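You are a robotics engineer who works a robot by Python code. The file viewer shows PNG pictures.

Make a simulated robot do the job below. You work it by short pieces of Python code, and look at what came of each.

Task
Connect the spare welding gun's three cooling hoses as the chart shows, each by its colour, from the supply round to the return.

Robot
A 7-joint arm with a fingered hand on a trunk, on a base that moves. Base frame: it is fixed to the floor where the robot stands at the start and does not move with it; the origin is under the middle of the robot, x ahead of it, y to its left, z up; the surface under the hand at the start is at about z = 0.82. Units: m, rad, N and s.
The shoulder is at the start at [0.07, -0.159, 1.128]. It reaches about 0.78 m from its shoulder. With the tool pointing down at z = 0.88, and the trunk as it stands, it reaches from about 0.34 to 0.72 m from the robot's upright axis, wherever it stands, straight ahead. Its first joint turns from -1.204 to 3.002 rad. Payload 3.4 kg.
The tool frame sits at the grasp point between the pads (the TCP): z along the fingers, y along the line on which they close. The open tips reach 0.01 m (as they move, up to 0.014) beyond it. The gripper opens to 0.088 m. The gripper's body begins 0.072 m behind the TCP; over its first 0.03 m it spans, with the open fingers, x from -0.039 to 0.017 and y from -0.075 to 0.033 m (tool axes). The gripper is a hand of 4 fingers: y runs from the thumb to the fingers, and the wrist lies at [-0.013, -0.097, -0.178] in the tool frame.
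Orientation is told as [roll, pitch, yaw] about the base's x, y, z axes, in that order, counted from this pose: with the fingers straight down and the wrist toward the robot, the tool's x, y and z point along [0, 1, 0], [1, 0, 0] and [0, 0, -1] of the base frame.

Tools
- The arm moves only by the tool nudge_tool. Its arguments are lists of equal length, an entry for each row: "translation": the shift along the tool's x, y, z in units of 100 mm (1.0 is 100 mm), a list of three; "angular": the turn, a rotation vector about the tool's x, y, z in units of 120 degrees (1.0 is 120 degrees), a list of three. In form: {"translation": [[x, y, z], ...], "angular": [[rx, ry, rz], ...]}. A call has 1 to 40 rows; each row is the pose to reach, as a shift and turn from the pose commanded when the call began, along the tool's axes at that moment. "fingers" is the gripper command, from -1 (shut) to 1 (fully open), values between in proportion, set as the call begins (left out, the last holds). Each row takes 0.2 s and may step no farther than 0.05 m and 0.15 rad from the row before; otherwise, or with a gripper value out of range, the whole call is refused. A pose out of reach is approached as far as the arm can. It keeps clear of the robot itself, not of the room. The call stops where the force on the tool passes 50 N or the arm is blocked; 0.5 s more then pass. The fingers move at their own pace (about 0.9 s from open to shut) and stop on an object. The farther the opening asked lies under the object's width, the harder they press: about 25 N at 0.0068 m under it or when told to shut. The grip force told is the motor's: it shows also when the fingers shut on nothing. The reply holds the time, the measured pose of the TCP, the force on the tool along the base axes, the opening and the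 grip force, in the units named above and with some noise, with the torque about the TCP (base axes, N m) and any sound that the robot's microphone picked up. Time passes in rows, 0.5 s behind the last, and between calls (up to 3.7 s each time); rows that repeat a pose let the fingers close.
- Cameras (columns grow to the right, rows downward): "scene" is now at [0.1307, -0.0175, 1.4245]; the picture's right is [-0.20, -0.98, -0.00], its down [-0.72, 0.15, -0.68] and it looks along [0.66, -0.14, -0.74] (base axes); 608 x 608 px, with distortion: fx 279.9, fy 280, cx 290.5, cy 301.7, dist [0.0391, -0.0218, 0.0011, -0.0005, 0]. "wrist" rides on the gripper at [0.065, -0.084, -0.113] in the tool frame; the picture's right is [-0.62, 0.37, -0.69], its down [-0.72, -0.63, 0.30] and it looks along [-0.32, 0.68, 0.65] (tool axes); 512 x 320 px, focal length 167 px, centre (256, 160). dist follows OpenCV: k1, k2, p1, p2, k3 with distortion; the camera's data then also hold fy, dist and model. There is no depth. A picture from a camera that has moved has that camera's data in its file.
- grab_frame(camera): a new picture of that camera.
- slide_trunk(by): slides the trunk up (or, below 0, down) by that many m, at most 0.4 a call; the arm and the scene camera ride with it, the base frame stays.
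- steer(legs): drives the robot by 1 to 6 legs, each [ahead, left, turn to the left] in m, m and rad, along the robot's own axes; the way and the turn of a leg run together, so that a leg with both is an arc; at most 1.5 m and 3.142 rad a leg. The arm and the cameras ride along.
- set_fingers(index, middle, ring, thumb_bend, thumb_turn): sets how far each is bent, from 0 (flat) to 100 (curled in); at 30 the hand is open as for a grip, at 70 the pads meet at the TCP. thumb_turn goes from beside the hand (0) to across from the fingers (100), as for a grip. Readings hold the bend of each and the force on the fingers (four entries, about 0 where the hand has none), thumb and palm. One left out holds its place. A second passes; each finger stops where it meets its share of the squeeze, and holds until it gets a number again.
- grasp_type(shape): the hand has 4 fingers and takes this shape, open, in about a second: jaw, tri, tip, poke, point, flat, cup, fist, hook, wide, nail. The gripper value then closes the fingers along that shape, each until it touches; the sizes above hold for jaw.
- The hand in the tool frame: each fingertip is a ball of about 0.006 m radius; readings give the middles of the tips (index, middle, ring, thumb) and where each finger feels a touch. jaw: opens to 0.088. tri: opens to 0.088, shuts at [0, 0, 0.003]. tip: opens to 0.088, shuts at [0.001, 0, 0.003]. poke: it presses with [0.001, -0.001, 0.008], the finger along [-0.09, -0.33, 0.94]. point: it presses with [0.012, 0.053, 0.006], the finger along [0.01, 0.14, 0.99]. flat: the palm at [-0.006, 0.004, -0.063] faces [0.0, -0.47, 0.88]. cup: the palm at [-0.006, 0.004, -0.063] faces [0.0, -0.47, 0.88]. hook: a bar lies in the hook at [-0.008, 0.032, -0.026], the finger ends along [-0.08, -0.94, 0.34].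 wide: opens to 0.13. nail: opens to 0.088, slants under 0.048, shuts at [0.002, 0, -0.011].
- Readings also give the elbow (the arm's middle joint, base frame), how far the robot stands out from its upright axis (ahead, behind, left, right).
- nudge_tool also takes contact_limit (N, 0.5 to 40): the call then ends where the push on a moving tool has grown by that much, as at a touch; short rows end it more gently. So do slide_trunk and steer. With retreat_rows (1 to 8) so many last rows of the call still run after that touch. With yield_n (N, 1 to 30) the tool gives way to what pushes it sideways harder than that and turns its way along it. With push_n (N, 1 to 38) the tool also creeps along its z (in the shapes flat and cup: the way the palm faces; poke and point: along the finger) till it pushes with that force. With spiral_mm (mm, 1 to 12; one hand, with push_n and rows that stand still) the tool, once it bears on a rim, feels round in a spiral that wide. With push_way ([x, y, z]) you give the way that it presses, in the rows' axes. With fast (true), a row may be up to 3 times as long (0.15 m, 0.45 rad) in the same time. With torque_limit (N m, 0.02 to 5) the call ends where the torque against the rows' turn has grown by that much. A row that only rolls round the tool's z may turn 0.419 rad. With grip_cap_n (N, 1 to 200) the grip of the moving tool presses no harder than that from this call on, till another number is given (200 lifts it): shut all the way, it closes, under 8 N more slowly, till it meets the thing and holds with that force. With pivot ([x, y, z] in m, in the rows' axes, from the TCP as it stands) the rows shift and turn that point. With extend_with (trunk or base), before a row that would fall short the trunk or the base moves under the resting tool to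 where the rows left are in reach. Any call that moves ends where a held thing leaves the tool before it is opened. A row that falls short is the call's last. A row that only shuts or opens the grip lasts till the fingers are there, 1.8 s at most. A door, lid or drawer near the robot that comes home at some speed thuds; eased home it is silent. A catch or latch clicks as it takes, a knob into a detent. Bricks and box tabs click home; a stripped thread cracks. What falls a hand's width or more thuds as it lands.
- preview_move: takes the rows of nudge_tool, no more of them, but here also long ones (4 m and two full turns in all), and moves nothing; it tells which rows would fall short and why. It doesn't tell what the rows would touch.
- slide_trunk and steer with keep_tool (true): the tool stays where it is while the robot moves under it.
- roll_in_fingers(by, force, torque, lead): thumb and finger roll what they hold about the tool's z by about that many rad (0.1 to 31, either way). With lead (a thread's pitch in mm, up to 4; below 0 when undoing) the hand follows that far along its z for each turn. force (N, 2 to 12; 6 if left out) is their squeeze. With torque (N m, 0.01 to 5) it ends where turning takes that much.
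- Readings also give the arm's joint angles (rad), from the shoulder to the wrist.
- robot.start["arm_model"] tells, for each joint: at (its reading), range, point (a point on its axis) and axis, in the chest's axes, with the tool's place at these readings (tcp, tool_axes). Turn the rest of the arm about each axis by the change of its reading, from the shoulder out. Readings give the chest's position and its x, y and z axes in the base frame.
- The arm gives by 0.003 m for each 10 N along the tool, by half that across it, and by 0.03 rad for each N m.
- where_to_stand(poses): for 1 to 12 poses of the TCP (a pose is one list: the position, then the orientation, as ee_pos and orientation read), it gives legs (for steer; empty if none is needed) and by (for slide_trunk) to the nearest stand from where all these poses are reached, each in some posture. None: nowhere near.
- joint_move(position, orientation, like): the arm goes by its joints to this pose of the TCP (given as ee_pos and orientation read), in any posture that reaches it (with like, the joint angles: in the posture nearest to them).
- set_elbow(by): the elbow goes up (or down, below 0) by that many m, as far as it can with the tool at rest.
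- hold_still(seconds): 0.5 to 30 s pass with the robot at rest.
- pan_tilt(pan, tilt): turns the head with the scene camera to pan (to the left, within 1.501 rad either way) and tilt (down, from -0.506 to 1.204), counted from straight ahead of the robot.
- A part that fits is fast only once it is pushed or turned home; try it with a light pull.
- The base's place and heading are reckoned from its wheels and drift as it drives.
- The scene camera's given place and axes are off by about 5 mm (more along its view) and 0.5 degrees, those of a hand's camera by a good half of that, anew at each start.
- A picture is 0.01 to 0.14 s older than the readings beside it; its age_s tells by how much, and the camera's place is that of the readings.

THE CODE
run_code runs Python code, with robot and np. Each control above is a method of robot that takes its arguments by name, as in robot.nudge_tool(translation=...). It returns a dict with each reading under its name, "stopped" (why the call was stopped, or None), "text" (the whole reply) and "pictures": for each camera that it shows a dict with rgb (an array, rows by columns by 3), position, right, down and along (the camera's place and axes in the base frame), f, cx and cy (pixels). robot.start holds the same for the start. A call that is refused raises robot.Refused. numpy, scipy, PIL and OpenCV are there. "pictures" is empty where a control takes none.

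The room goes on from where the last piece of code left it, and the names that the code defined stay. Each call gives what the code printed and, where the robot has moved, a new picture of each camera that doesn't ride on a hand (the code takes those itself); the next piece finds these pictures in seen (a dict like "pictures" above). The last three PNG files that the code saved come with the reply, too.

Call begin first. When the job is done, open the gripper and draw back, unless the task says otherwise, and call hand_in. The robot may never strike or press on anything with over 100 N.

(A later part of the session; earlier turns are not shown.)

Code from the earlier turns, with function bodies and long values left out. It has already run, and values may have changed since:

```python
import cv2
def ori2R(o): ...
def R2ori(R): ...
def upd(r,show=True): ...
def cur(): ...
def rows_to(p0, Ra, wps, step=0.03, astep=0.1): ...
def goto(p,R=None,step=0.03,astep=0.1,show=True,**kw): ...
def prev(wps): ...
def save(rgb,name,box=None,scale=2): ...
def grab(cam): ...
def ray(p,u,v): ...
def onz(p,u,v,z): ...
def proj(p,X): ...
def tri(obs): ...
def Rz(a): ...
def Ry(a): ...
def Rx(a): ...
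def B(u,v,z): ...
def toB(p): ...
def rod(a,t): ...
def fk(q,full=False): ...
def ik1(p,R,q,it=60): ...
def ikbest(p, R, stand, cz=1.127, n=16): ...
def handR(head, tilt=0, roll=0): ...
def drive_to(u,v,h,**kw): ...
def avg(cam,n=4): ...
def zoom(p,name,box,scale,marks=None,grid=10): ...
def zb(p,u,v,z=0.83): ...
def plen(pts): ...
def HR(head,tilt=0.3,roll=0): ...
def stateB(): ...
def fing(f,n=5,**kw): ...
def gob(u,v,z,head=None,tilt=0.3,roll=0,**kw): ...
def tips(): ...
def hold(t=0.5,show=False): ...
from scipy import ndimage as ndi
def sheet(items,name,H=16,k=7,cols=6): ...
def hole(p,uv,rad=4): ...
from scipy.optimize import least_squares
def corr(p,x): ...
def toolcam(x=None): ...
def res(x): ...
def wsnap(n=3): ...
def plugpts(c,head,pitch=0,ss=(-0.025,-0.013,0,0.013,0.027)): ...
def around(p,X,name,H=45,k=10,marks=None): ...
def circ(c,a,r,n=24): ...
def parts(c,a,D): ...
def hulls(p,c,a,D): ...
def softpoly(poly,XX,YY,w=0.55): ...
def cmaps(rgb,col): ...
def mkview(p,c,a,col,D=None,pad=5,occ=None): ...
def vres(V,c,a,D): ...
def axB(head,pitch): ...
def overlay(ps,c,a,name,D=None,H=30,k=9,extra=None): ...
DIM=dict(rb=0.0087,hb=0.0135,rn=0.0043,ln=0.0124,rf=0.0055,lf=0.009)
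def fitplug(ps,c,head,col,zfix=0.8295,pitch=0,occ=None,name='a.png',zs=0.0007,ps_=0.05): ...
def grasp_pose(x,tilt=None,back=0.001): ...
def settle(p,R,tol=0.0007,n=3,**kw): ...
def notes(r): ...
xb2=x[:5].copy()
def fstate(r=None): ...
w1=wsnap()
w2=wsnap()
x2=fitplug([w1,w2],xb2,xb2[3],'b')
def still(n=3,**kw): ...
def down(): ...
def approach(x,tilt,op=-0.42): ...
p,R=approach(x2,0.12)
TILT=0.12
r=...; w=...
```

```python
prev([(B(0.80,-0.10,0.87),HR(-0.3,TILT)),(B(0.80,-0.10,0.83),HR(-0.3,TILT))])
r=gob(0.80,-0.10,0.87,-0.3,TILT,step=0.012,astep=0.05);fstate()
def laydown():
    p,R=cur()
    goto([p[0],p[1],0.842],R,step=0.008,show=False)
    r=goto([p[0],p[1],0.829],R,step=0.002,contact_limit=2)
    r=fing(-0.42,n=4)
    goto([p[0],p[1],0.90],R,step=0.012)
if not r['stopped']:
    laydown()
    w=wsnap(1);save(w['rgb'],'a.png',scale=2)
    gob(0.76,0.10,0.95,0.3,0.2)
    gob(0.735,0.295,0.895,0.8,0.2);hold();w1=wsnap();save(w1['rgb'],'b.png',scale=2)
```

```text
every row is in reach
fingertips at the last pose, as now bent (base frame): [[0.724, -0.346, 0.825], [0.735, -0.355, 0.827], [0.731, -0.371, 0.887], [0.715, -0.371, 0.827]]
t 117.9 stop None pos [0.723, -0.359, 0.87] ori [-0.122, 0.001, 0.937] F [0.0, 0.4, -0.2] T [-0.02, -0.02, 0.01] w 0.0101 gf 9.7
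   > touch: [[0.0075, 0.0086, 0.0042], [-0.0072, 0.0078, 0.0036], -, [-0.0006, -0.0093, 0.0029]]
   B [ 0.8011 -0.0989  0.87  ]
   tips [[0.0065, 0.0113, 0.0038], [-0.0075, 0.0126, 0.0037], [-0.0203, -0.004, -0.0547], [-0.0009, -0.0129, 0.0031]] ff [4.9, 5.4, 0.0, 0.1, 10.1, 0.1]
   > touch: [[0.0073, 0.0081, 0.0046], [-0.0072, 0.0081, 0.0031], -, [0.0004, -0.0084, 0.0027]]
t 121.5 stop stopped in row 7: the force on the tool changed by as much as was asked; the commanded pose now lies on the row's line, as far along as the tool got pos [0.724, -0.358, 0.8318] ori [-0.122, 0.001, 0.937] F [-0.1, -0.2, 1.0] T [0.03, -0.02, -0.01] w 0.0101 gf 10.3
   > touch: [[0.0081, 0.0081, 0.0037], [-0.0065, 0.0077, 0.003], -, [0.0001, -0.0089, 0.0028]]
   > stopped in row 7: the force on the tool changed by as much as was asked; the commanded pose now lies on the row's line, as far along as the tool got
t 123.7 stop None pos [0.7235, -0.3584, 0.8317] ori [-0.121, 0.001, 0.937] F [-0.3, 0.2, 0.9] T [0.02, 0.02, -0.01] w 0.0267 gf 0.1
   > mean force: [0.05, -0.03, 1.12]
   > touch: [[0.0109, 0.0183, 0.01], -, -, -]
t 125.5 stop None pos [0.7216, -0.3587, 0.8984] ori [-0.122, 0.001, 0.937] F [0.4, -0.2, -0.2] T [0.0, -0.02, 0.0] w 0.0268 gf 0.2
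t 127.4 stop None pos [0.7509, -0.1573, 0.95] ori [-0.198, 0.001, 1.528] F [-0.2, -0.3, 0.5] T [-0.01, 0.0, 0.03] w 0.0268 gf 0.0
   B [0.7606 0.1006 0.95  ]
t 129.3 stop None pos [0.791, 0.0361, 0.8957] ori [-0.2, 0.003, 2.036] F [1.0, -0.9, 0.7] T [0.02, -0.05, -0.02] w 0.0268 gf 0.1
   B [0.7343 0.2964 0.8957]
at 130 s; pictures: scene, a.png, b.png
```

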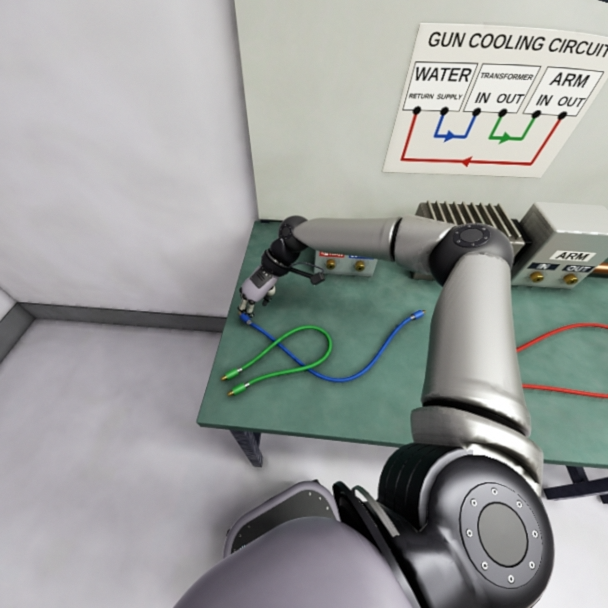

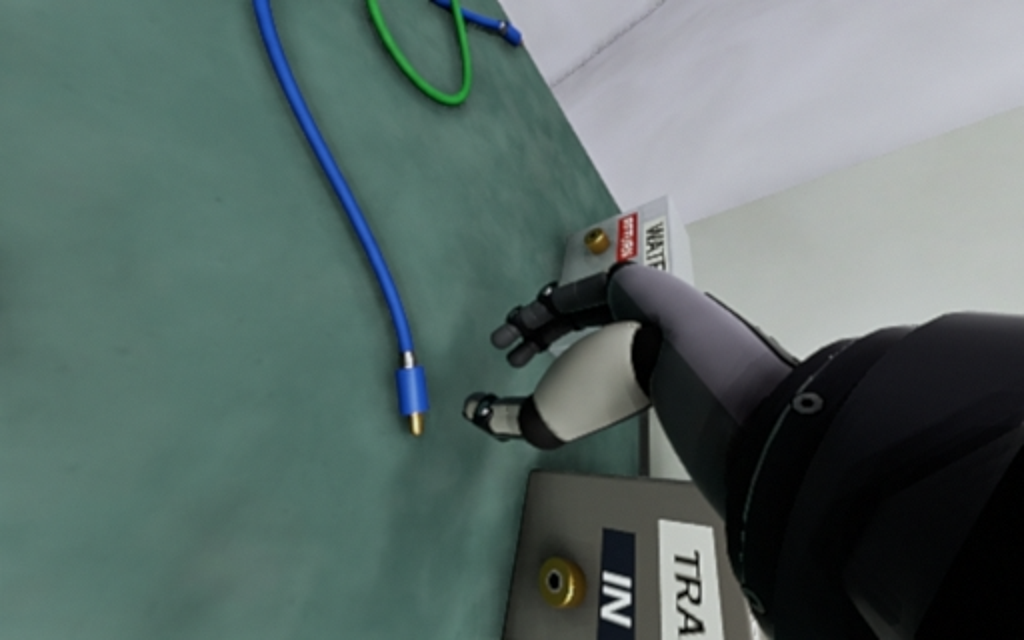

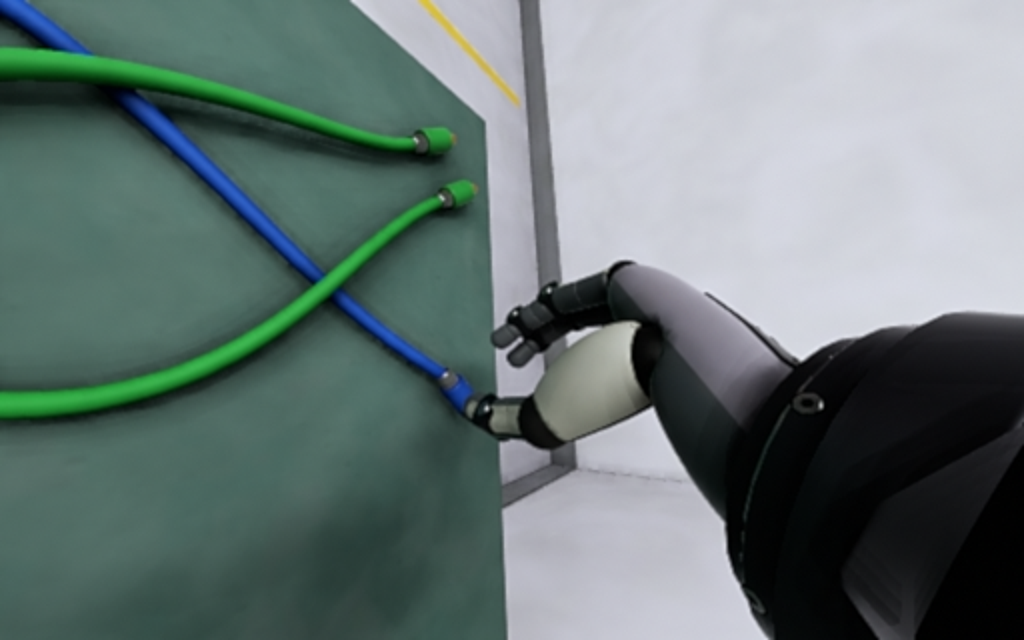

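```python
def guess(p,uvc,uvr):
    c=zb(p,*uvc,0.829);r_=zb(p,*uvr,0.829);d=c-r_;return c,np.arctan2(d[1],d[0])
def look(c,head,col,dh=(0.0,0.65),name='a.png'):
    ws=[]
    for k,d in enumerate(dh):
        h=head+d;a=np.array([np.cos(h),np.sin(h),0]);l=np.array([-np.sin(h),np.cos(h),0])
        q=np.array([c[0],c[1],0.878])-a*0.0+l*0.022
        r=gob(*q,h,0.2,show=False);hold();ws.append(wsnap())
    return fitplug(ws,c,head,col,name=name),ws
c,h=guess(w1,(230,196),(224,190));print(c,h)
xb1,ws=look(c,0.95,'b',dh=(0.6,0.0))
```

```text
[0.7461 0.3382 0.829 ] 0.9090555280060135
plug [0.7477 0.3368 0.8299 0.8325 0.0145] cost 27.3
at 136 s; pictures: scene, a.png
```

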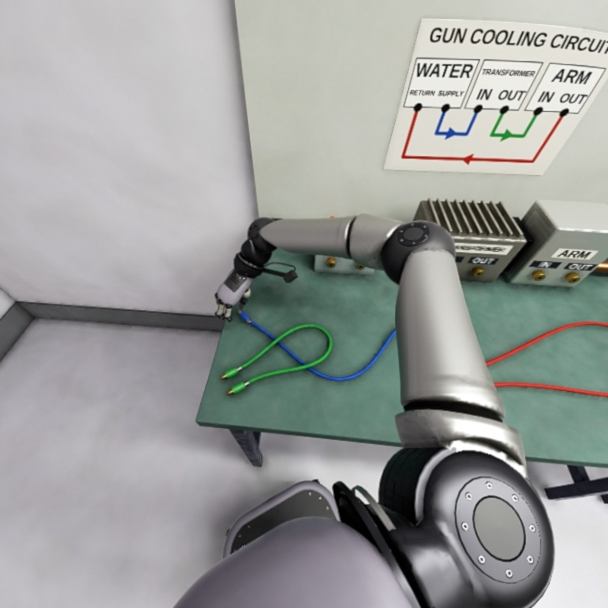

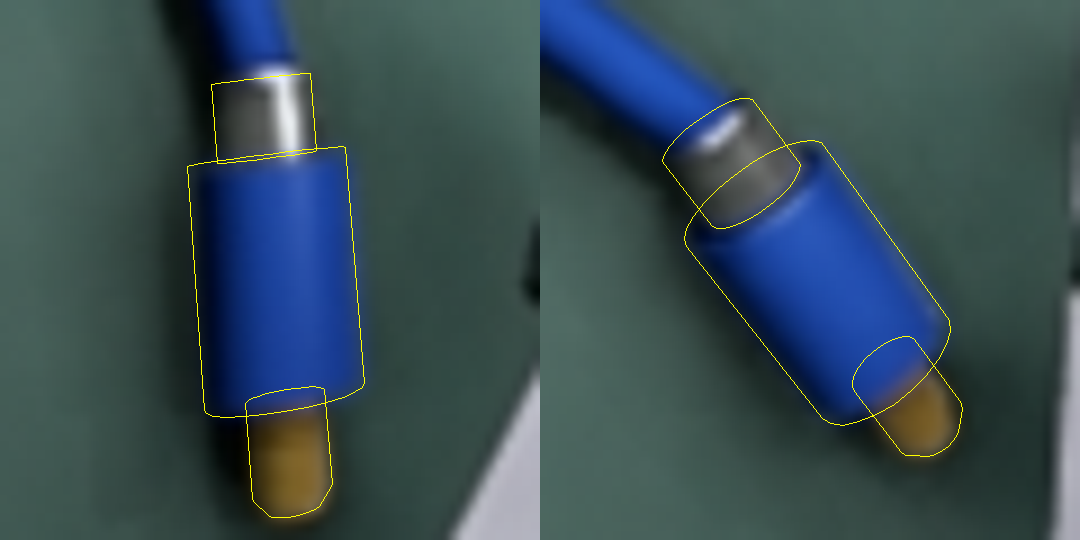

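```python
def pick(x,tilt,cap=10):
    p,R=approach(x,tilt)
    r=still(3,push_n=2.5,push_way=down())
    r=still(6,fingers=-1,grip_cap_n=cap,push_n=2.5,push_way=down());fstate()
    pc,Rc=cur()
    G={'c':Rc.T@(B(x[0],x[1],0.828)-pc),'a':Rc.T@axB(x[3],0),'tilt':tilt}
    print('in hand',G)
    G['w0']=wsnap(2)
    r=goto(cur()[0]+[0,0,0.012],R,step=0.003,show=False)
    r=goto(cur()[0]+[0,0,0.035],R,step=0.008);fstate()
    G['w1']=wsnap(2)
    return G
def tc(w):
    q=toolcam();q['rgb']=w['rgb'];return q
G=pick(xb1,0.13)
overlay([tc(G['w0']),tc(G['w1'])],G['c'],G['a'],'a.png',H=32,k=10)
```

```text
settled err [-0.0018 -0.0009 -0.0002] 0.007
[0.0019 0.0003 0.0064]
t 141.6 stop stopped in row 9: the force on the tool changed by as much as was asked; the commanded pose now lies on the row's line, as far along as the tool got pos [0.8154, 0.0701, 0.832] ori [-0.128, -0.005, 2.067] F [0.1, 0.0, 0.9] T [0.01, 0.02, -0.01] w 0.0268 gf 0.1
   > touch: [[0.0113, 0.0186, 0.0097], -, -, -]
   > stopped in row 9: the force on the tool changed by as much as was asked; the commanded pose now lies on the row's line, as far along as the tool got
[-0.0007  0.0007  0.001 ] [0.8281 0.8285 0.8814 0.8301]
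t 142.4 stop None pos [0.8156, 0.0709, 0.8314] ori [-0.128, -0.005, 2.068] F [-0.7, -0.6, 1.8] T [0.01, 0.05, 0.02] w 0.0271 gf 0.1
   > mean force: [-0.39, -0.45, 1.84]
   > touch: [[0.0119, 0.0192, 0.0108], -, -, -]
t 144.3 stop None pos [0.8156, 0.0713, 0.8316] ori [-0.128, -0.005, 2.067] F [-0.5, 0.0, 3.5] T [0.01, 0.05, -0.01] w 0.0115 gf 10.1
   > mean force: [-0.49, 0.72, 2.23]
   > touch: [[0.0081, 0.0077, 0.0054], [-0.0077, 0.0061, 0.0027], -, [-0.0001, -0.0111, 0.0033]]
   tips [[0.0072, 0.0104, 0.0024], [-0.0087, 0.0093, 0.0034], [-0.0206, -0.0059, -0.0517], [0.0, -0.015, 0.0017]] ff [6.4, 5.0, 0.0, 0.0, 9.2, 0.1]
in hand {'c': array([-0.0001, -0.002 ,  0.0036]), 'a': array([-0.9918, -0.0017,  0.1276]), 'tilt': 0.13}
   > touch: [[0.0062, 0.0055, 0.0034], [-0.0082, 0.0055, 0.0033], -, [-0.0002, -0.011, 0.0028]]
t 147.5 stop None pos [0.8155, 0.0702, 0.8759] ori [-0.134, 0.0, 2.059] F [-0.2, 0.4, 0.0] T [-0.01, 0.01, 0.03] w 0.0114 gf 10.1
   > touch: [[0.0067, 0.0058, 0.003], [-0.0077, 0.0057, 0.0026], -, [0.0004, -0.0108, 0.0029]]
   tips [[0.0065, 0.01, 0.0044], [-0.0087, 0.0093, 0.0034], [-0.0211, -0.0044, -0.0552], [0.0, -0.015, 0.0017]] ff [4.4, 4.9, 0.1, 0.0, 9.3, 0.0]
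at 148 s; pictures: scene, a.png
```

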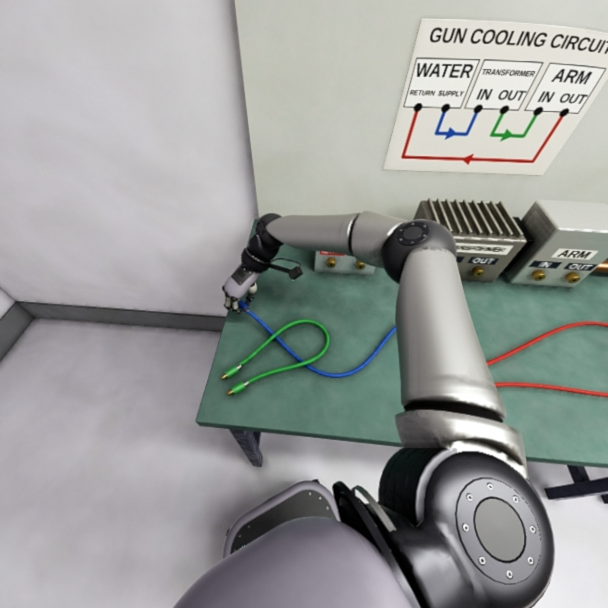

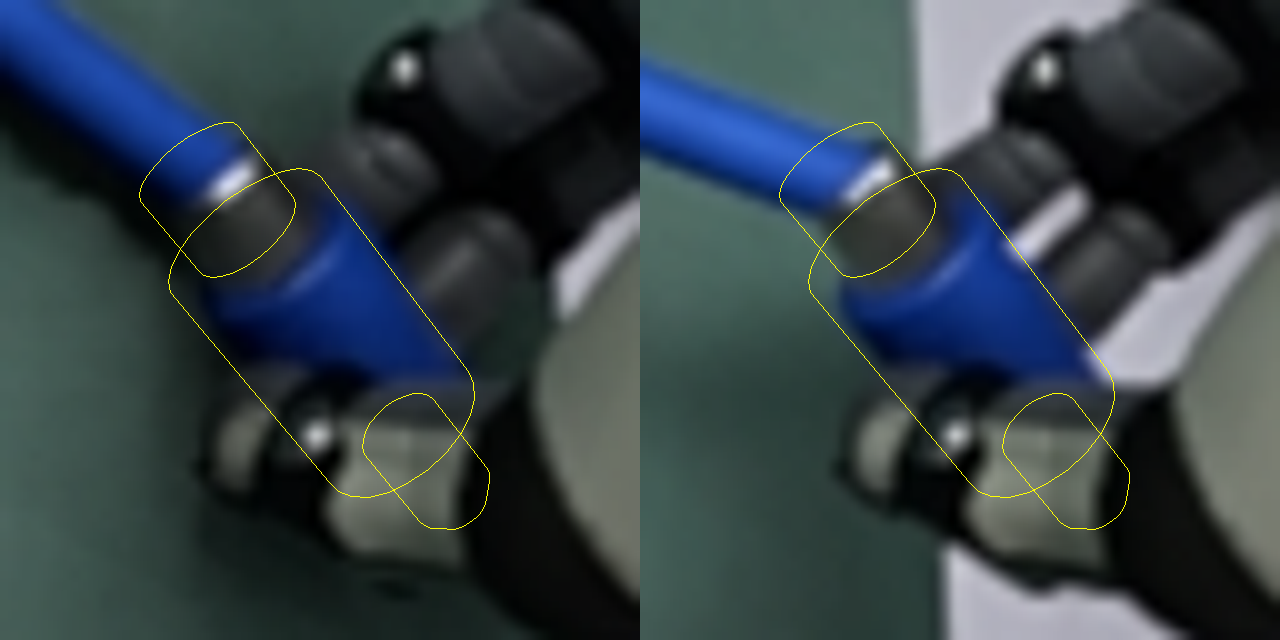

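```python
TILT=0.13
r=gob(0.80,0.22,0.868,0.45,TILT,step=0.01,astep=0.05);fstate()
s1=grab('scene');save(s1['rgb'],'a.png',(190,220,460,430),3.5)
if not r['stopped']:
    r=gob(0.81,0.10,0.868,0.1,TILT,step=0.01,astep=0.05);fstate()
    s1=grab('scene');save(s1['rgb'],'b.png',(190,220,460,430),3.5)
if not r['stopped']:
    r=gob(0.81,0.03,0.875,0.0,TILT,step=0.01,astep=0.05);fstate()
    hold();w=wsnap();save(w['rgb'],'c.png',scale=2)
```

```text
t 152.1 stop None pos [0.827, -0.0583, 0.869] ori [-0.13, 0.007, 1.688] F [0.6, 0.8, 0.4] T [-0.02, 0.0, 0.0] w 0.0122 gf 10.0
   > touch: [[0.0065, 0.0069, 0.0028], [-0.0071, 0.0068, 0.0037], -, [-0.0005, -0.0093, 0.0031]]
   B [0.7995 0.2192 0.869 ]
   tips [[0.0073, 0.0101, 0.0024], [-0.0075, 0.0101, 0.0032], [-0.0208, -0.0029, -0.0558], [-0.0007, -0.0141, 0.0013]] ff [4.9, 4.9, 0.0, 0.0, 9.7, 0.0]
t 155.2 stop None pos [0.7972, -0.172, 0.8693] ori [-0.128, -0.005, 1.334] F [-0.4, 0.7, -0.2] T [-0.02, 0.02, -0.03] w 0.0122 gf 10.2
   > touch: [[0.0072, 0.0073, 0.0025], [-0.0067, 0.0058, 0.0028], -, [-0.0003, -0.0092, 0.0029]]
   B [0.8091 0.1021 0.8693]
   tips [[0.0073, 0.0101, 0.0024], [-0.0075, 0.0101, 0.0032], [-0.0208, -0.0029, -0.0558], [0.0, -0.0138, 0.002]] ff [4.8, 4.8, 0.0, 0.0, 9.6, 0.1]
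t 157.3 stop None pos [0.7719, -0.2422, 0.8744] ori [-0.126, 0.001, 1.23] F [-0.1, -0.2, 0.1] T [-0.01, 0.01, -0.03] w 0.0122 gf 9.5
   > touch: [[0.007, 0.007, 0.0029], [-0.0071, 0.0062, 0.0025], -, [-0.0005, -0.0109, 0.0032]]
   B [0.8085 0.0275 0.8744]
   tips [[0.0073, 0.0101, 0.0024], [-0.0075, 0.0101, 0.0032], [-0.0208, -0.0029, -0.0558], [0.0, -0.0138, 0.002]] ff [4.8, 4.8, 0.0, 0.1, 9.4, 0.0]
at 158 s; pictures: scene, a.png, b.png, c.png
```

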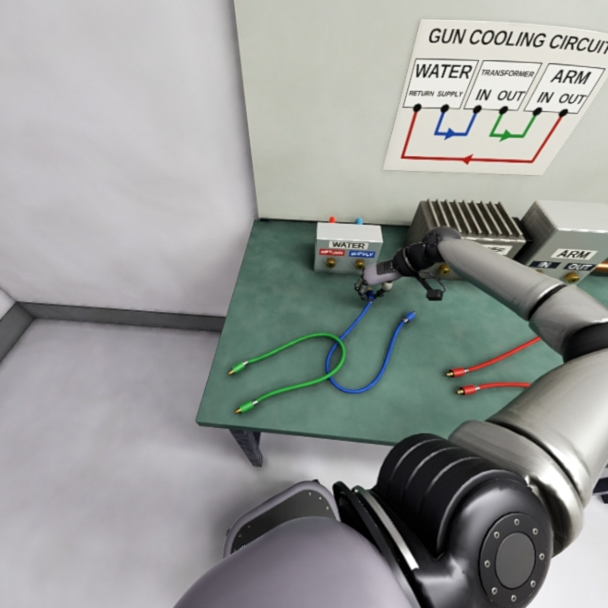

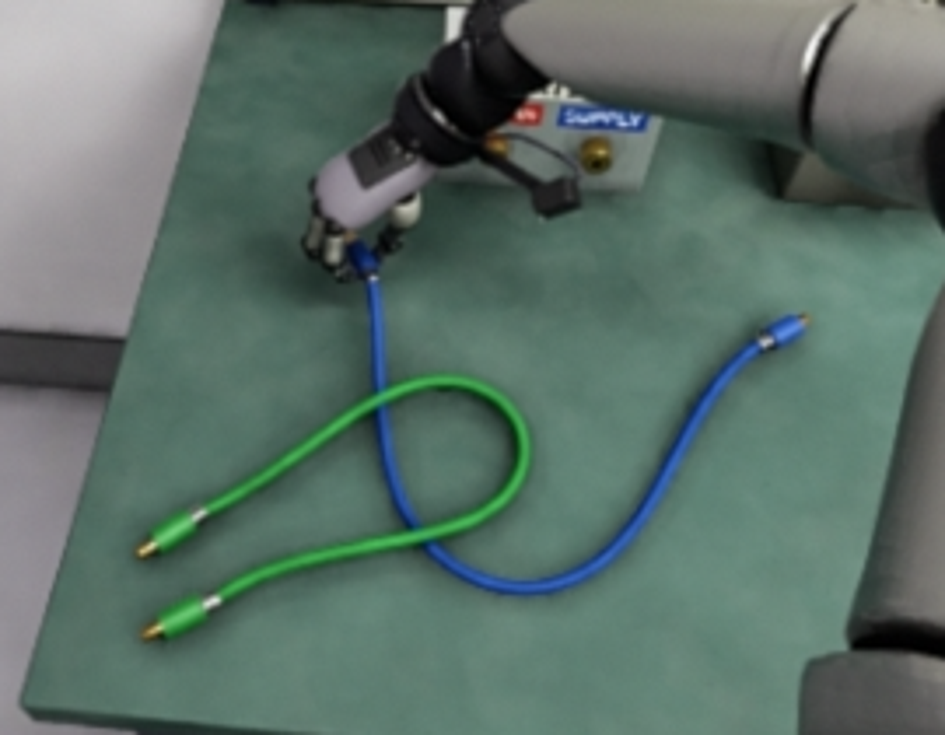

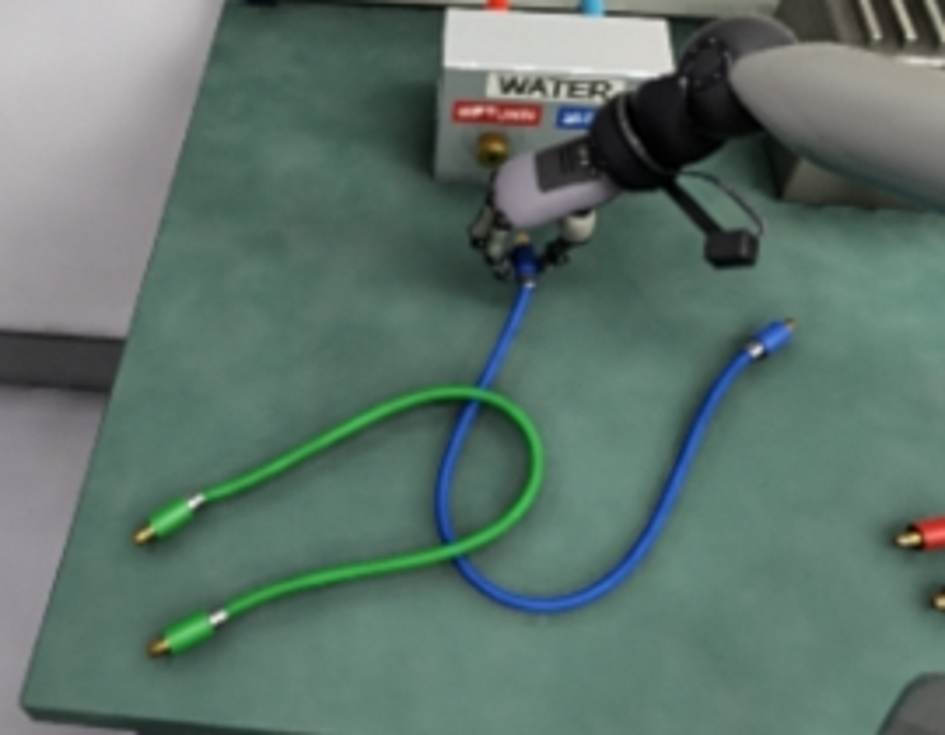

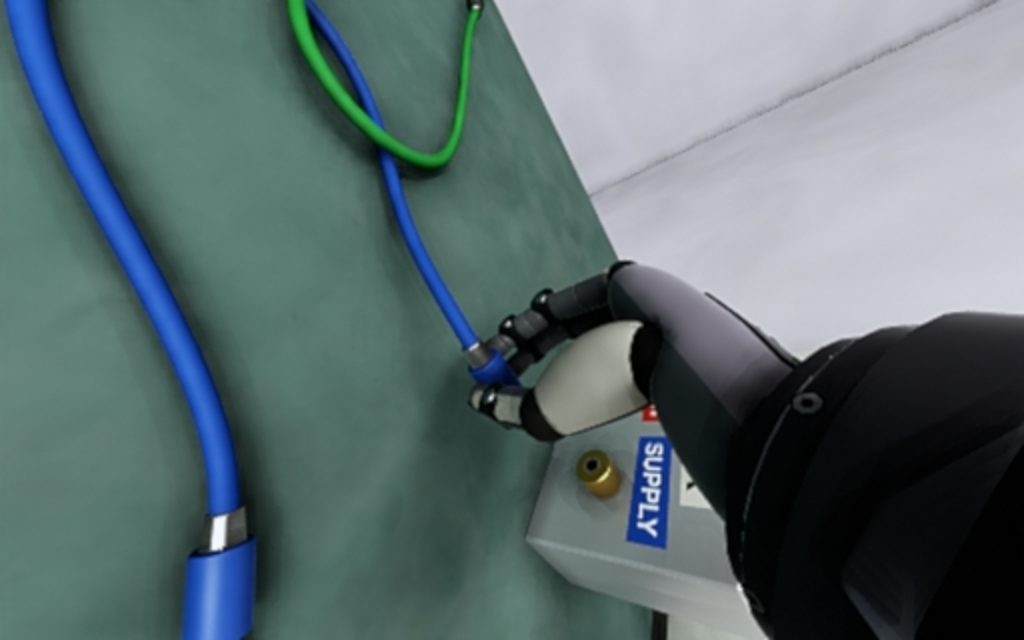

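```python
def findhole(w,X,rad=7):
    uv=proj(w,X)[0];return hole(w,hole(w,uv,rad),2)
def locport(ws,X0,z=0.8712,name='a.png',rad=7):
    hs=[findhole(w,B(*X0),rad) for w in ws]
    f=lambda x:np.r_[np.ravel([(proj(w,B(*x))[0]-h)/0.5 for w,h in zip(ws,hs)]),(x[2]-z)/0.001]
    s=least_squares(f,X0,x_scale=0.001);print('port',s.x,s.fun.round(1))
    if name: sheet([(w,h,[h,proj(w,B(*s.x))[0]],'') for w,h in zip(ws,hs)],name)
    return s.x
ws=[w]
for q in [(0.84,0.06,0.895),(0.86,0.07,0.885),(0.85,0.045,0.905)]:
    gob(*q,0,TILT,step=0.01,show=False);hold();ws.append(wsnap())
SUP=locport(ws,[0.9126,0.0443,0.8712])
zoom(ws[-1],'b.png',(215,155,280,220),14,grid=5)
```

```text
> touch: [[0.0064, 0.0076, 0.003], [-0.0068, 0.0058, 0.0034], -, [0.0002, -0.0104, 0.0025]]
   > touch: [[0.0068, 0.006, 0.0031], [-0.0067, 0.0061, 0.0034], -, [0.0011, -0.0107, 0.0027]]
   > touch: [[0.0082, 0.006, 0.003], [-0.0066, 0.0057, 0.0028], -, [0.001, -0.0095, 0.0032]]
port [0.9125 0.0434 0.8712] [ 0.9  1.9  0.9 -2.4 -1.  -0.5 -0.7  1.3 -0. ]
at 164 s; pictures: scene, a.png, b.png
```

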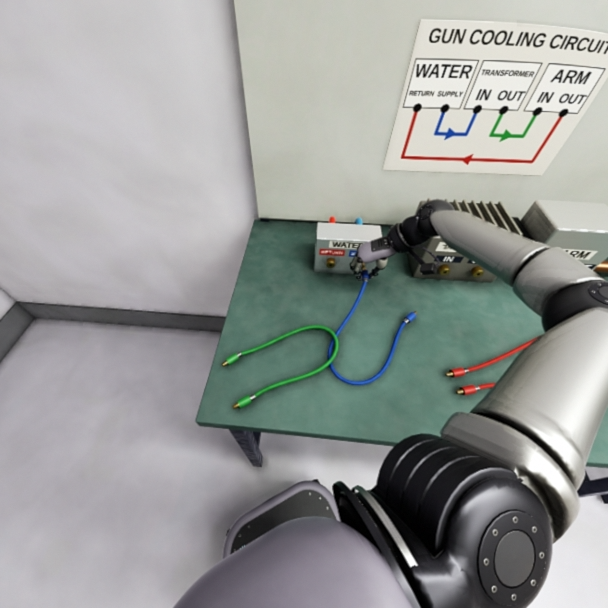

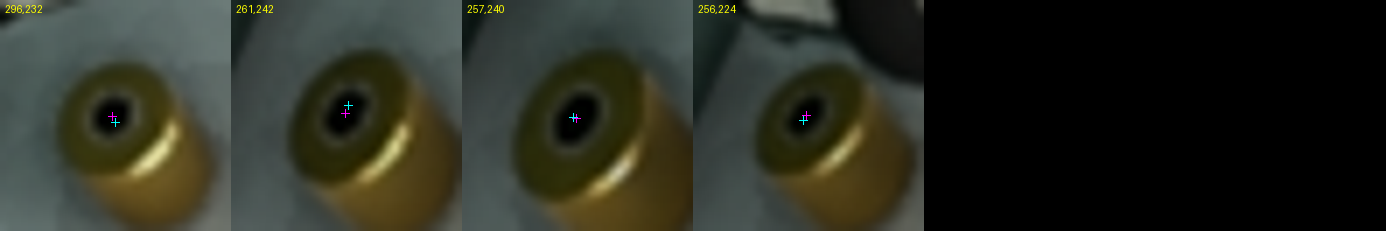

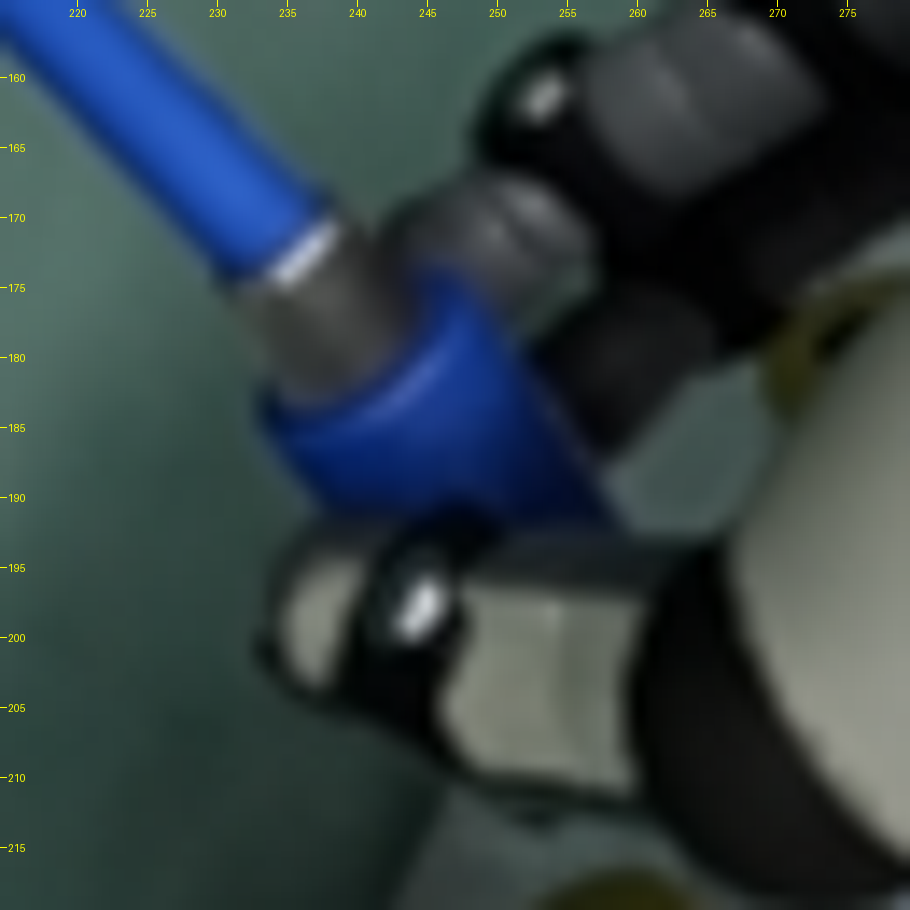

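```python
def thumbmask(w):
    # thumb top edge follows the highlight on its joint
    g=w['rgb'].astype(float).min(2)[190:206,238:252];g=ndi.gaussian_filter(g,0.7);i=np.unravel_index(g.argmax(),g.shape);hx,hy=238+i[1],190+i[0]
    m=np.zeros((320,512),np.uint8)
    poly=np.array([(-13,4),(-11,-4),(-7,-7.5),(3,-8.5),(10,-6.5),(21,-6.5),(30,-25),(60,-25),(60,30),(-13,30)])+[hx,hy]
    cv2.fillPoly(m,[poly.round().astype(np.int32)],1);return m.astype(float)
def axT(t,yaw): return np.array([-np.cos(t)*np.cos(yaw),np.sin(yaw),np.sin(t)*np.cos(yaw)])
def fithand(w,col,tilt,x0=None):
    q=tc(w);occ=thumbmask(w);x=np.array([-0.001,-0.002,0.003,tilt,0.0]) if x0 is None else x0.copy()
    for pad in (6,4):
        V=mkview(q,x[:3],axT(*x[3:]),col,pad=pad,occ=occ)
        f=lambda x:np.r_[vres(V,x[:3],axT(*x[3:]),DIM),(x[2]-0.003)/0.0003,x[4]/0.01,(x[3]-tilt)/0.3]
        s=least_squares(f,x,x_scale=[.001]*3+[.05]*2);x=s.x
    print('hand fit',x,'tip',x[:3]+axT(*x[3:])*0.025,'cost',round(s.cost,1));return x
xs=[fithand(w_,'b',0.13) for w_ in [G['w0'],G['w1']]+ws]
overlay([tc(G['w0'])],xs[0][:3],axT(*xs[0][3:]),'a.png',H=32,k=10)
overlay([tc(ws[-1])],xs[-1][:3],axT(*xs[-1][3:]),'b.png',H=32,k=10)
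```

```text
hand fit [-0.0028 -0.0012  0.003   0.0685 -0.0015] tip [-0.0277 -0.0013  0.0047] cost 8.5
hand fit [-0.0028 -0.0016  0.003   0.0321 -0.0011] tip [-0.0278 -0.0017  0.0038] cost 10.2
hand fit [-0.0019 -0.0015  0.003   0.165  -0.0034] tip [-0.0265 -0.0016  0.0071] cost 8.1
hand fit [-0.0019 -0.0017  0.003   0.1492 -0.0029] tip [-0.0266 -0.0018  0.0067] cost 8.5
hand fit [-0.0026 -0.0016  0.003   0.0969 -0.0019] tip [-0.0275 -0.0017  0.0054] cost 6.6
hand fit [-0.0016 -0.002   0.003   0.1264 -0.0024] tip [-0.0264 -0.002   0.0062] cost 8.3
at 164 s; pictures: a.png, b.png
```

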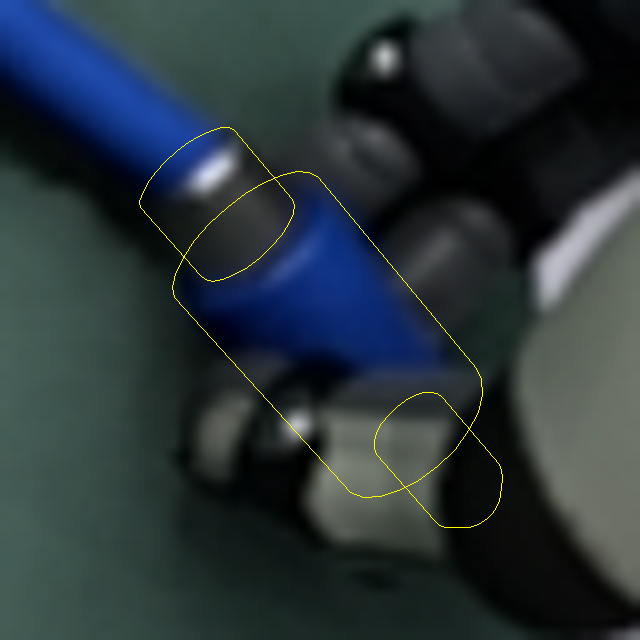

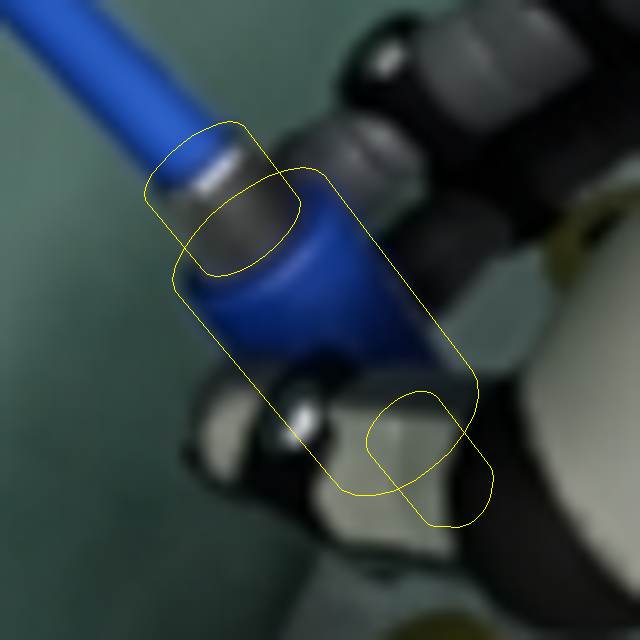

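```python
U=B(1,0,0)
H={'tip':np.array([-0.027,-0.0018,0.0062]),'R':HR(0,0.13),'port':np.array([SUP[0],SUP[1],0.8703])}
def tipB():
    p,R=cur();return toB(p+R@H['tip'])-H['port']
def tip_to(d,**kw):
    r=goto(B(*(H['port']+np.array(d)))-H['R']@H['tip'],H['R'],show=False,**kw)
    print('  tip',(tipB()*1000).round(1),'F',toB(r['force']).round(1),'ff',r['finger forces'],'stop',bool(r['stopped']));return r
def rel(d,n=None,step=0.001,hold=0,**kw):
    # shift from the commanded pose, bench axes
    d=np.array(d,float);R=cur()[1];n=n or max(1,int(np.ceil(np.linalg.norm(d)/step)))
    T=[(R.T@B(*d)*(i+1)/n/0.1).tolist() for i in range(n)];T+=[T[-1]]*hold
    r=robot.nudge_tool(translation=T,angular=[[0,0,0]]*len(T),**kw);upd(r,False);notes(r)
    print('  tip',(tipB()*1000).round(1),'F',toB(r['force']).round(1),'ff',r['finger forces'],'w',r['gripper_width']);return r
prev([(B(*(H['port']+[0.014,0,0]))-H['R']@H['tip'],H['R'])])
tip_to([-0.025,0,0],step=0.008);tip_to([-0.008,0,0],step=0.004);hold();print(tipB())
w=wsnap(2);save(w['rgb'],'a.png',(200,130,320,250),7)
s1=avg('scene');uv=proj(s1,B(*H['port']))[0];zoom(s1,'b.png',(int(uv[0])-35,int(uv[1])-30,int(uv[0])+35,int(uv[1])+30),12)
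```

```text
every row is in reach
fingertips at the last pose, as now bent (base frame): [[0.86, -0.242, 0.869], [0.873, -0.247, 0.87], [0.876, -0.262, 0.931], [0.859, -0.267, 0.871]]
   > touch: [[0.0071, 0.006, 0.0027], [-0.0057, 0.0062, 0.0031], -, [0.0008, -0.01, 0.0032]]
  tip [-24.7   1.5   0.2] F [-0.  -0.2  0.3] ff [4.5, 4.6, 0.0, 0.1, 9.1, 0.0] stop False
   > touch: [[0.0067, 0.0074, 0.0032], [-0.0063, 0.0064, 0.0029], -, [0.0018, -0.01, 0.0035]]
  tip [-7.8 -0.5 -0. ] F [-0.  -0.2 -0.1] ff [5.1, 4.7, 0.0, 0.0, 9.6, 0.0] stop False
[-0.0077 -0.0006 -0.0001]
at 168 s; pictures: scene, a.png, b.png
```

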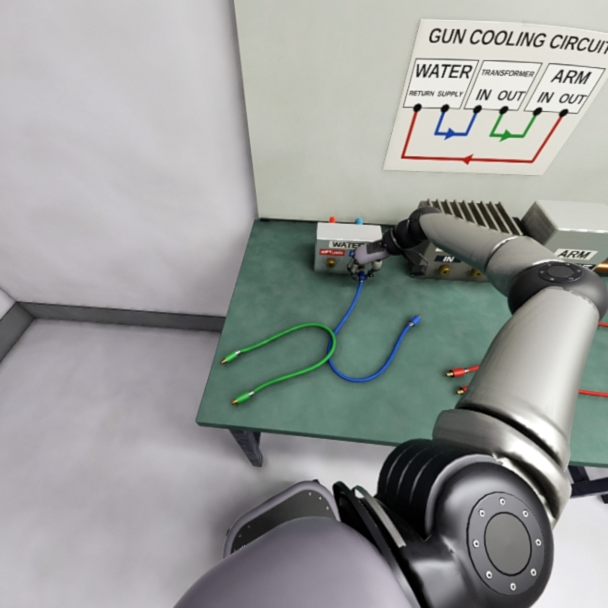

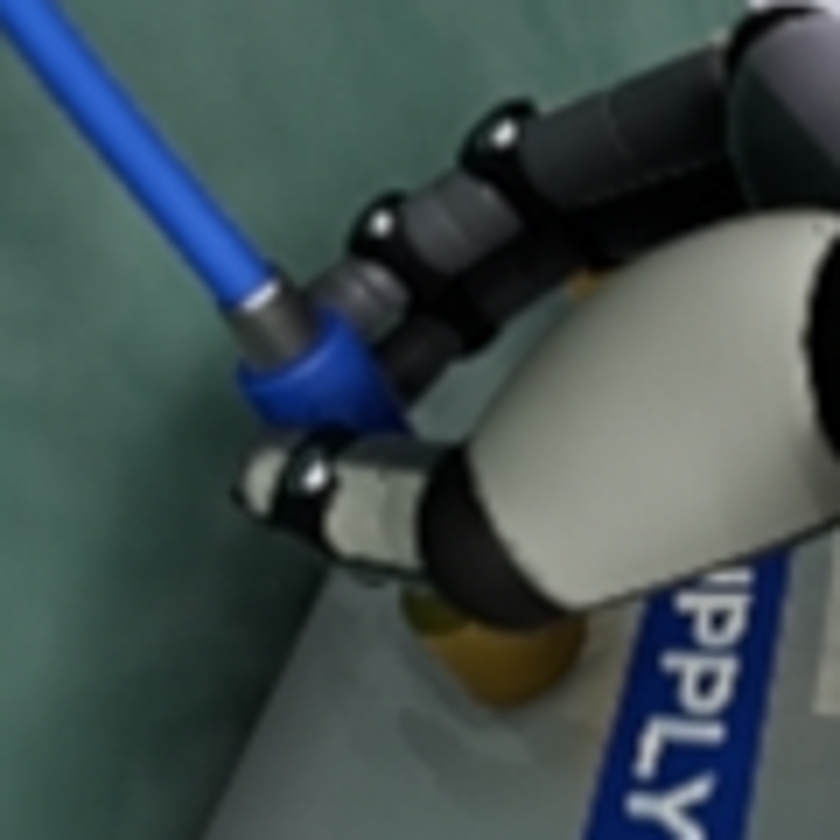

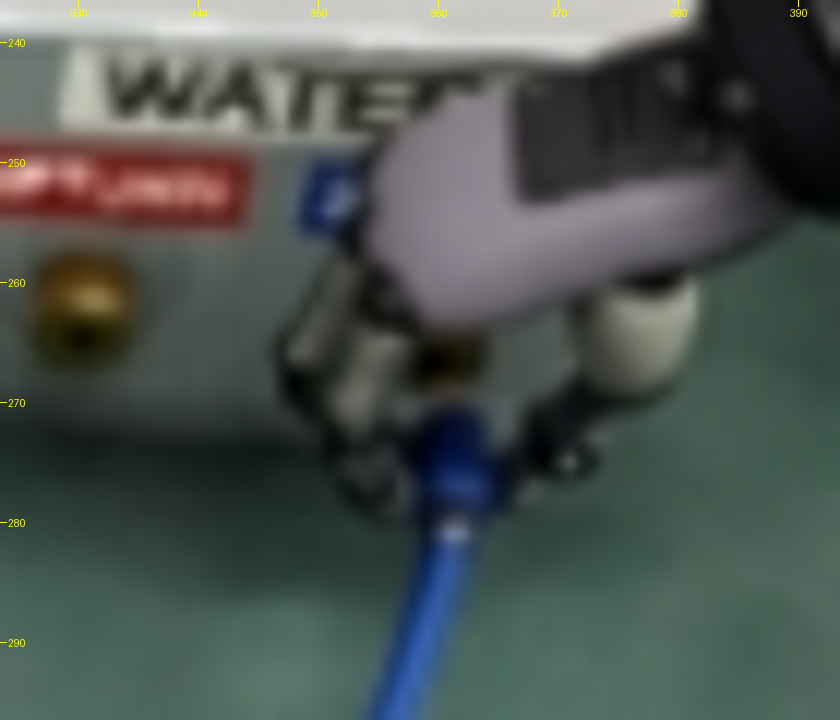

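```python
r=rel([0.022,0,0],step=0.001,contact_limit=3);fstate()
r=hold(0.5);print(toB(r['force']),tipB())
w=wsnap(2);save(w['rgb'],'a.png',(200,130,320,250),7);x=fithand(w,'b',0.13)
s1=avg('scene');uv=proj(s1,B(*H['port']))[0];zoom(s1,'b.png',(int(uv[0])-35,int(uv[1])-30,int(uv[0])+35,int(uv[1])+30),12)
```

```text
> touch: [[0.0069, 0.007, 0.0028], [-0.0072, 0.0059, 0.0039], -, [0.0006, -0.01, 0.0028]]
   > stopped in row 13: the force on the tool changed by as much as was asked; the commanded pose now lies on the row's line, as far along as the tool got
  tip [1.1 0.  1.1] F [-1.7  0.4 -0.7] ff [4.7, 5.7, 0.0, 0.1, 9.7, 0.0] w 0.0114
   tips [[0.0072, 0.0112, 0.003], [-0.0067, 0.0102, 0.0029], [-0.0208, -0.0029, -0.0558], [0.0006, -0.0137, 0.0017]] ff [4.7, 5.7, 0.0, 0.1, 9.7, 0.0]
[-1.9406  0.6959 -1.2   ] [ 0.0009 -0.0002  0.001 ]
hand fit [-0.001  -0.0013  0.003   0.1551 -0.0023] tip [-0.0257 -0.0013  0.0069] cost 8.3
at 171 s; pictures: scene, a.png, b.png
```

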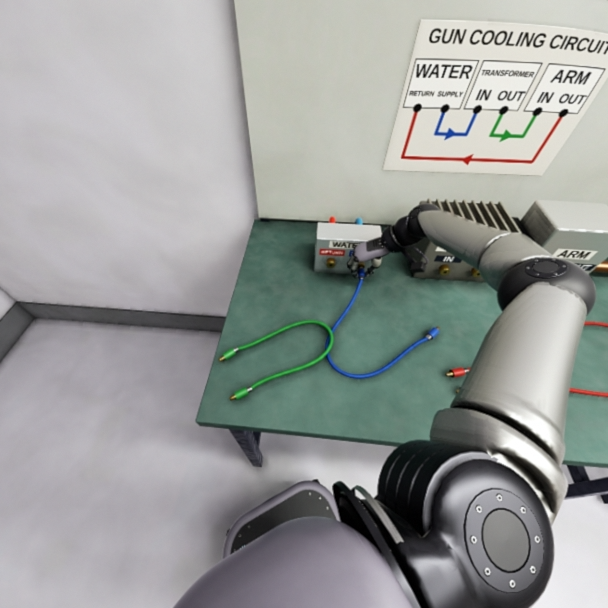

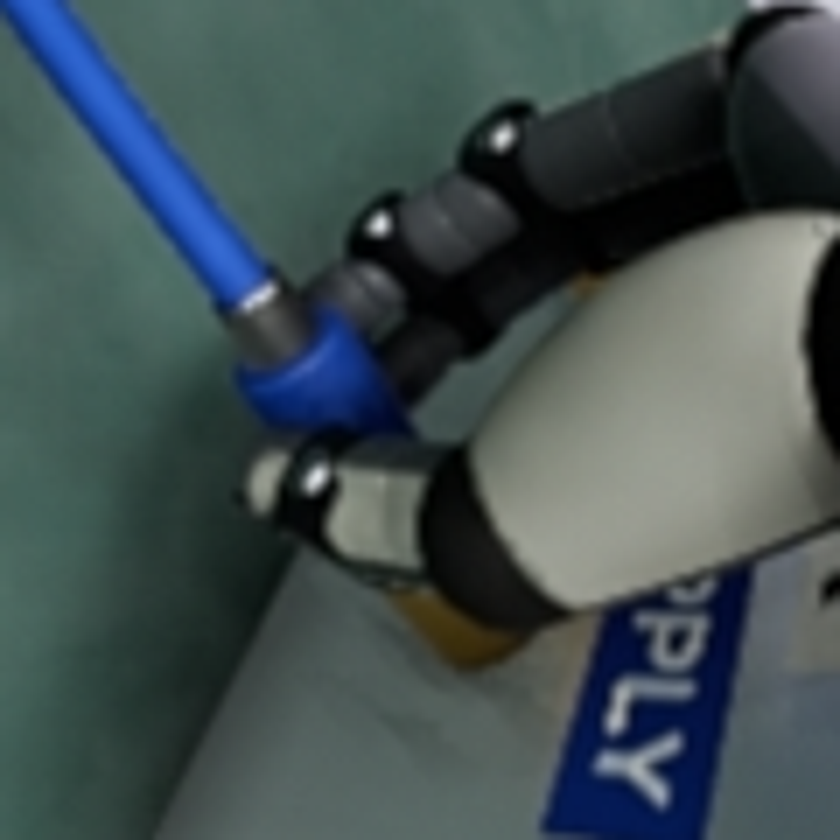

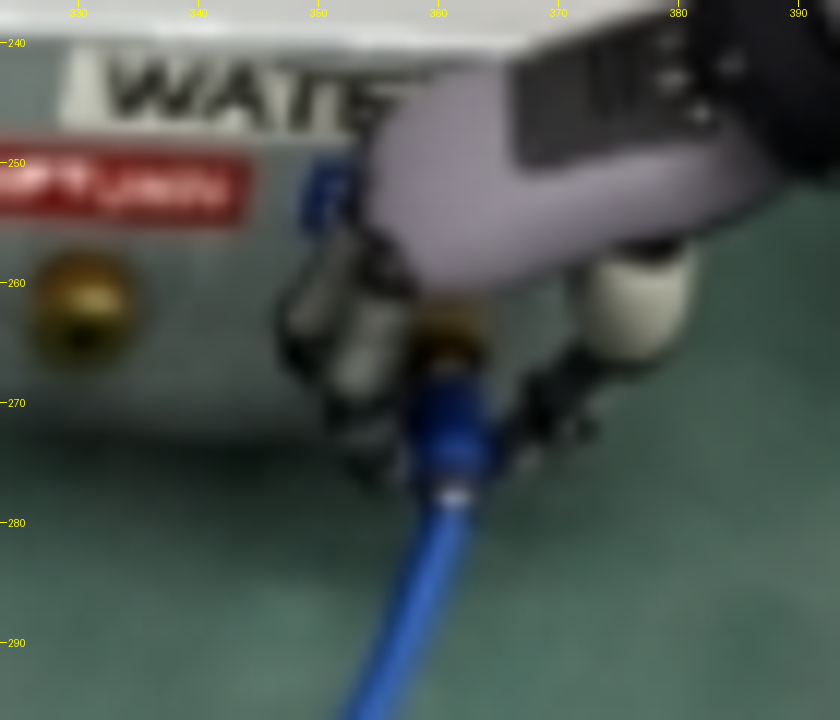

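```python
r=rel([-0.001,0.0007,-0.0013],n=2)
r=rel([0.014,0,0],step=0.001,contact_limit=3.5);fstate()
r=hold(0.5);print(toB(r['force']),tipB())
```

```text
> touch: [[0.0072, 0.0065, 0.0027], [-0.0062, 0.006, 0.0033], -, [0.0001, -0.0103, 0.0027]]
  tip [ 1.5 -1.1 -1.3] F [-1.3 -1.2 -0.3] ff [4.5, 5.2, 0.0, 0.1, 9.8, 0.0] w 0.0117
   > touch: [[0.0068, 0.0071, 0.0026], [-0.0067, 0.0069, 0.003], -, [0.0006, -0.0097, 0.0036]]
   > stopped in row 7: the force on the tool changed by as much as was asked; the commanded pose now lies on the row's line, as far along as the tool got
  tip [ 5.2  1.1 -1.1] F [-0.   0.4  0. ] ff [4.2, 6.0, 0.0, 0.0, 9.2, 0.1] w 0.0118
   tips [[0.0067, 0.01, 0.0032], [-0.0068, 0.0097, 0.0038], [-0.0208, -0.0029, -0.0558], [-0.0004, -0.0138, 0.0022]] ff [4.2, 6.0, 0.0, 0.0, 9.2, 0.1]
[-0.5689  1.92    0.2   ] [ 0.0051  0.0009 -0.0009]
at 175 s; pictures: scene
```

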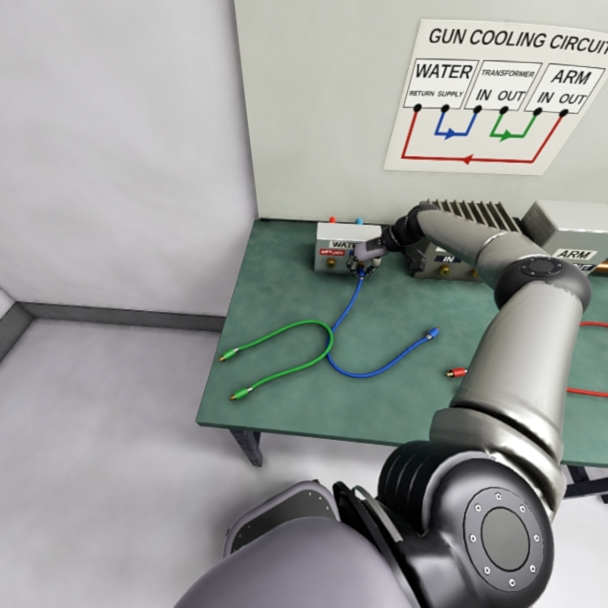

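```python
r=rel([0.011,0,0],step=0.001,contact_limit=8,hold=0);fstate()
r=hold(0.5);notes(r);print(toB(r['force']),tipB())
w=wsnap(2);save(w['rgb'],'a.png',(200,130,320,250),7);x=fithand(w,'b',0.13)
```

```text
> touch: [[0.0065, 0.008, 0.0031], [-0.0065, 0.0066, 0.003], -, [0.0011, -0.0102, 0.0038]]
   > stopped in row 11: the force on the tool changed by as much as was asked; the commanded pose now lies on the row's line, as far along as the tool got
  tip [ 9.4  0.7 -1.4] F [-4.7  1.9  0.4] ff [4.5, 6.6, 0.0, 0.0, 9.6, 0.1] w 0.0115
   tips [[0.0074, 0.011, 0.004], [-0.0068, 0.0097, 0.0038], [-0.0208, -0.0029, -0.0558], [0.0015, -0.014, 0.0018]] ff [4.5, 6.6, 0.0, 0.0, 9.6, 0.1]
   > mean force: [-3.28, 3.17, 0.73]
   > touch: [[0.0064, 0.0071, 0.0031], [-0.0076, 0.0069, 0.002], -, [0.0009, -0.0097, 0.0028]]
[-4.8245  1.0602  1.    ] [ 0.0093  0.0007 -0.0015]
hand fit [-0.0007 -0.0007  0.003   0.0822 -0.0026] tip [-0.0256 -0.0007  0.005 ] cost 6.8
at 178 s; pictures: scene, a.png
```

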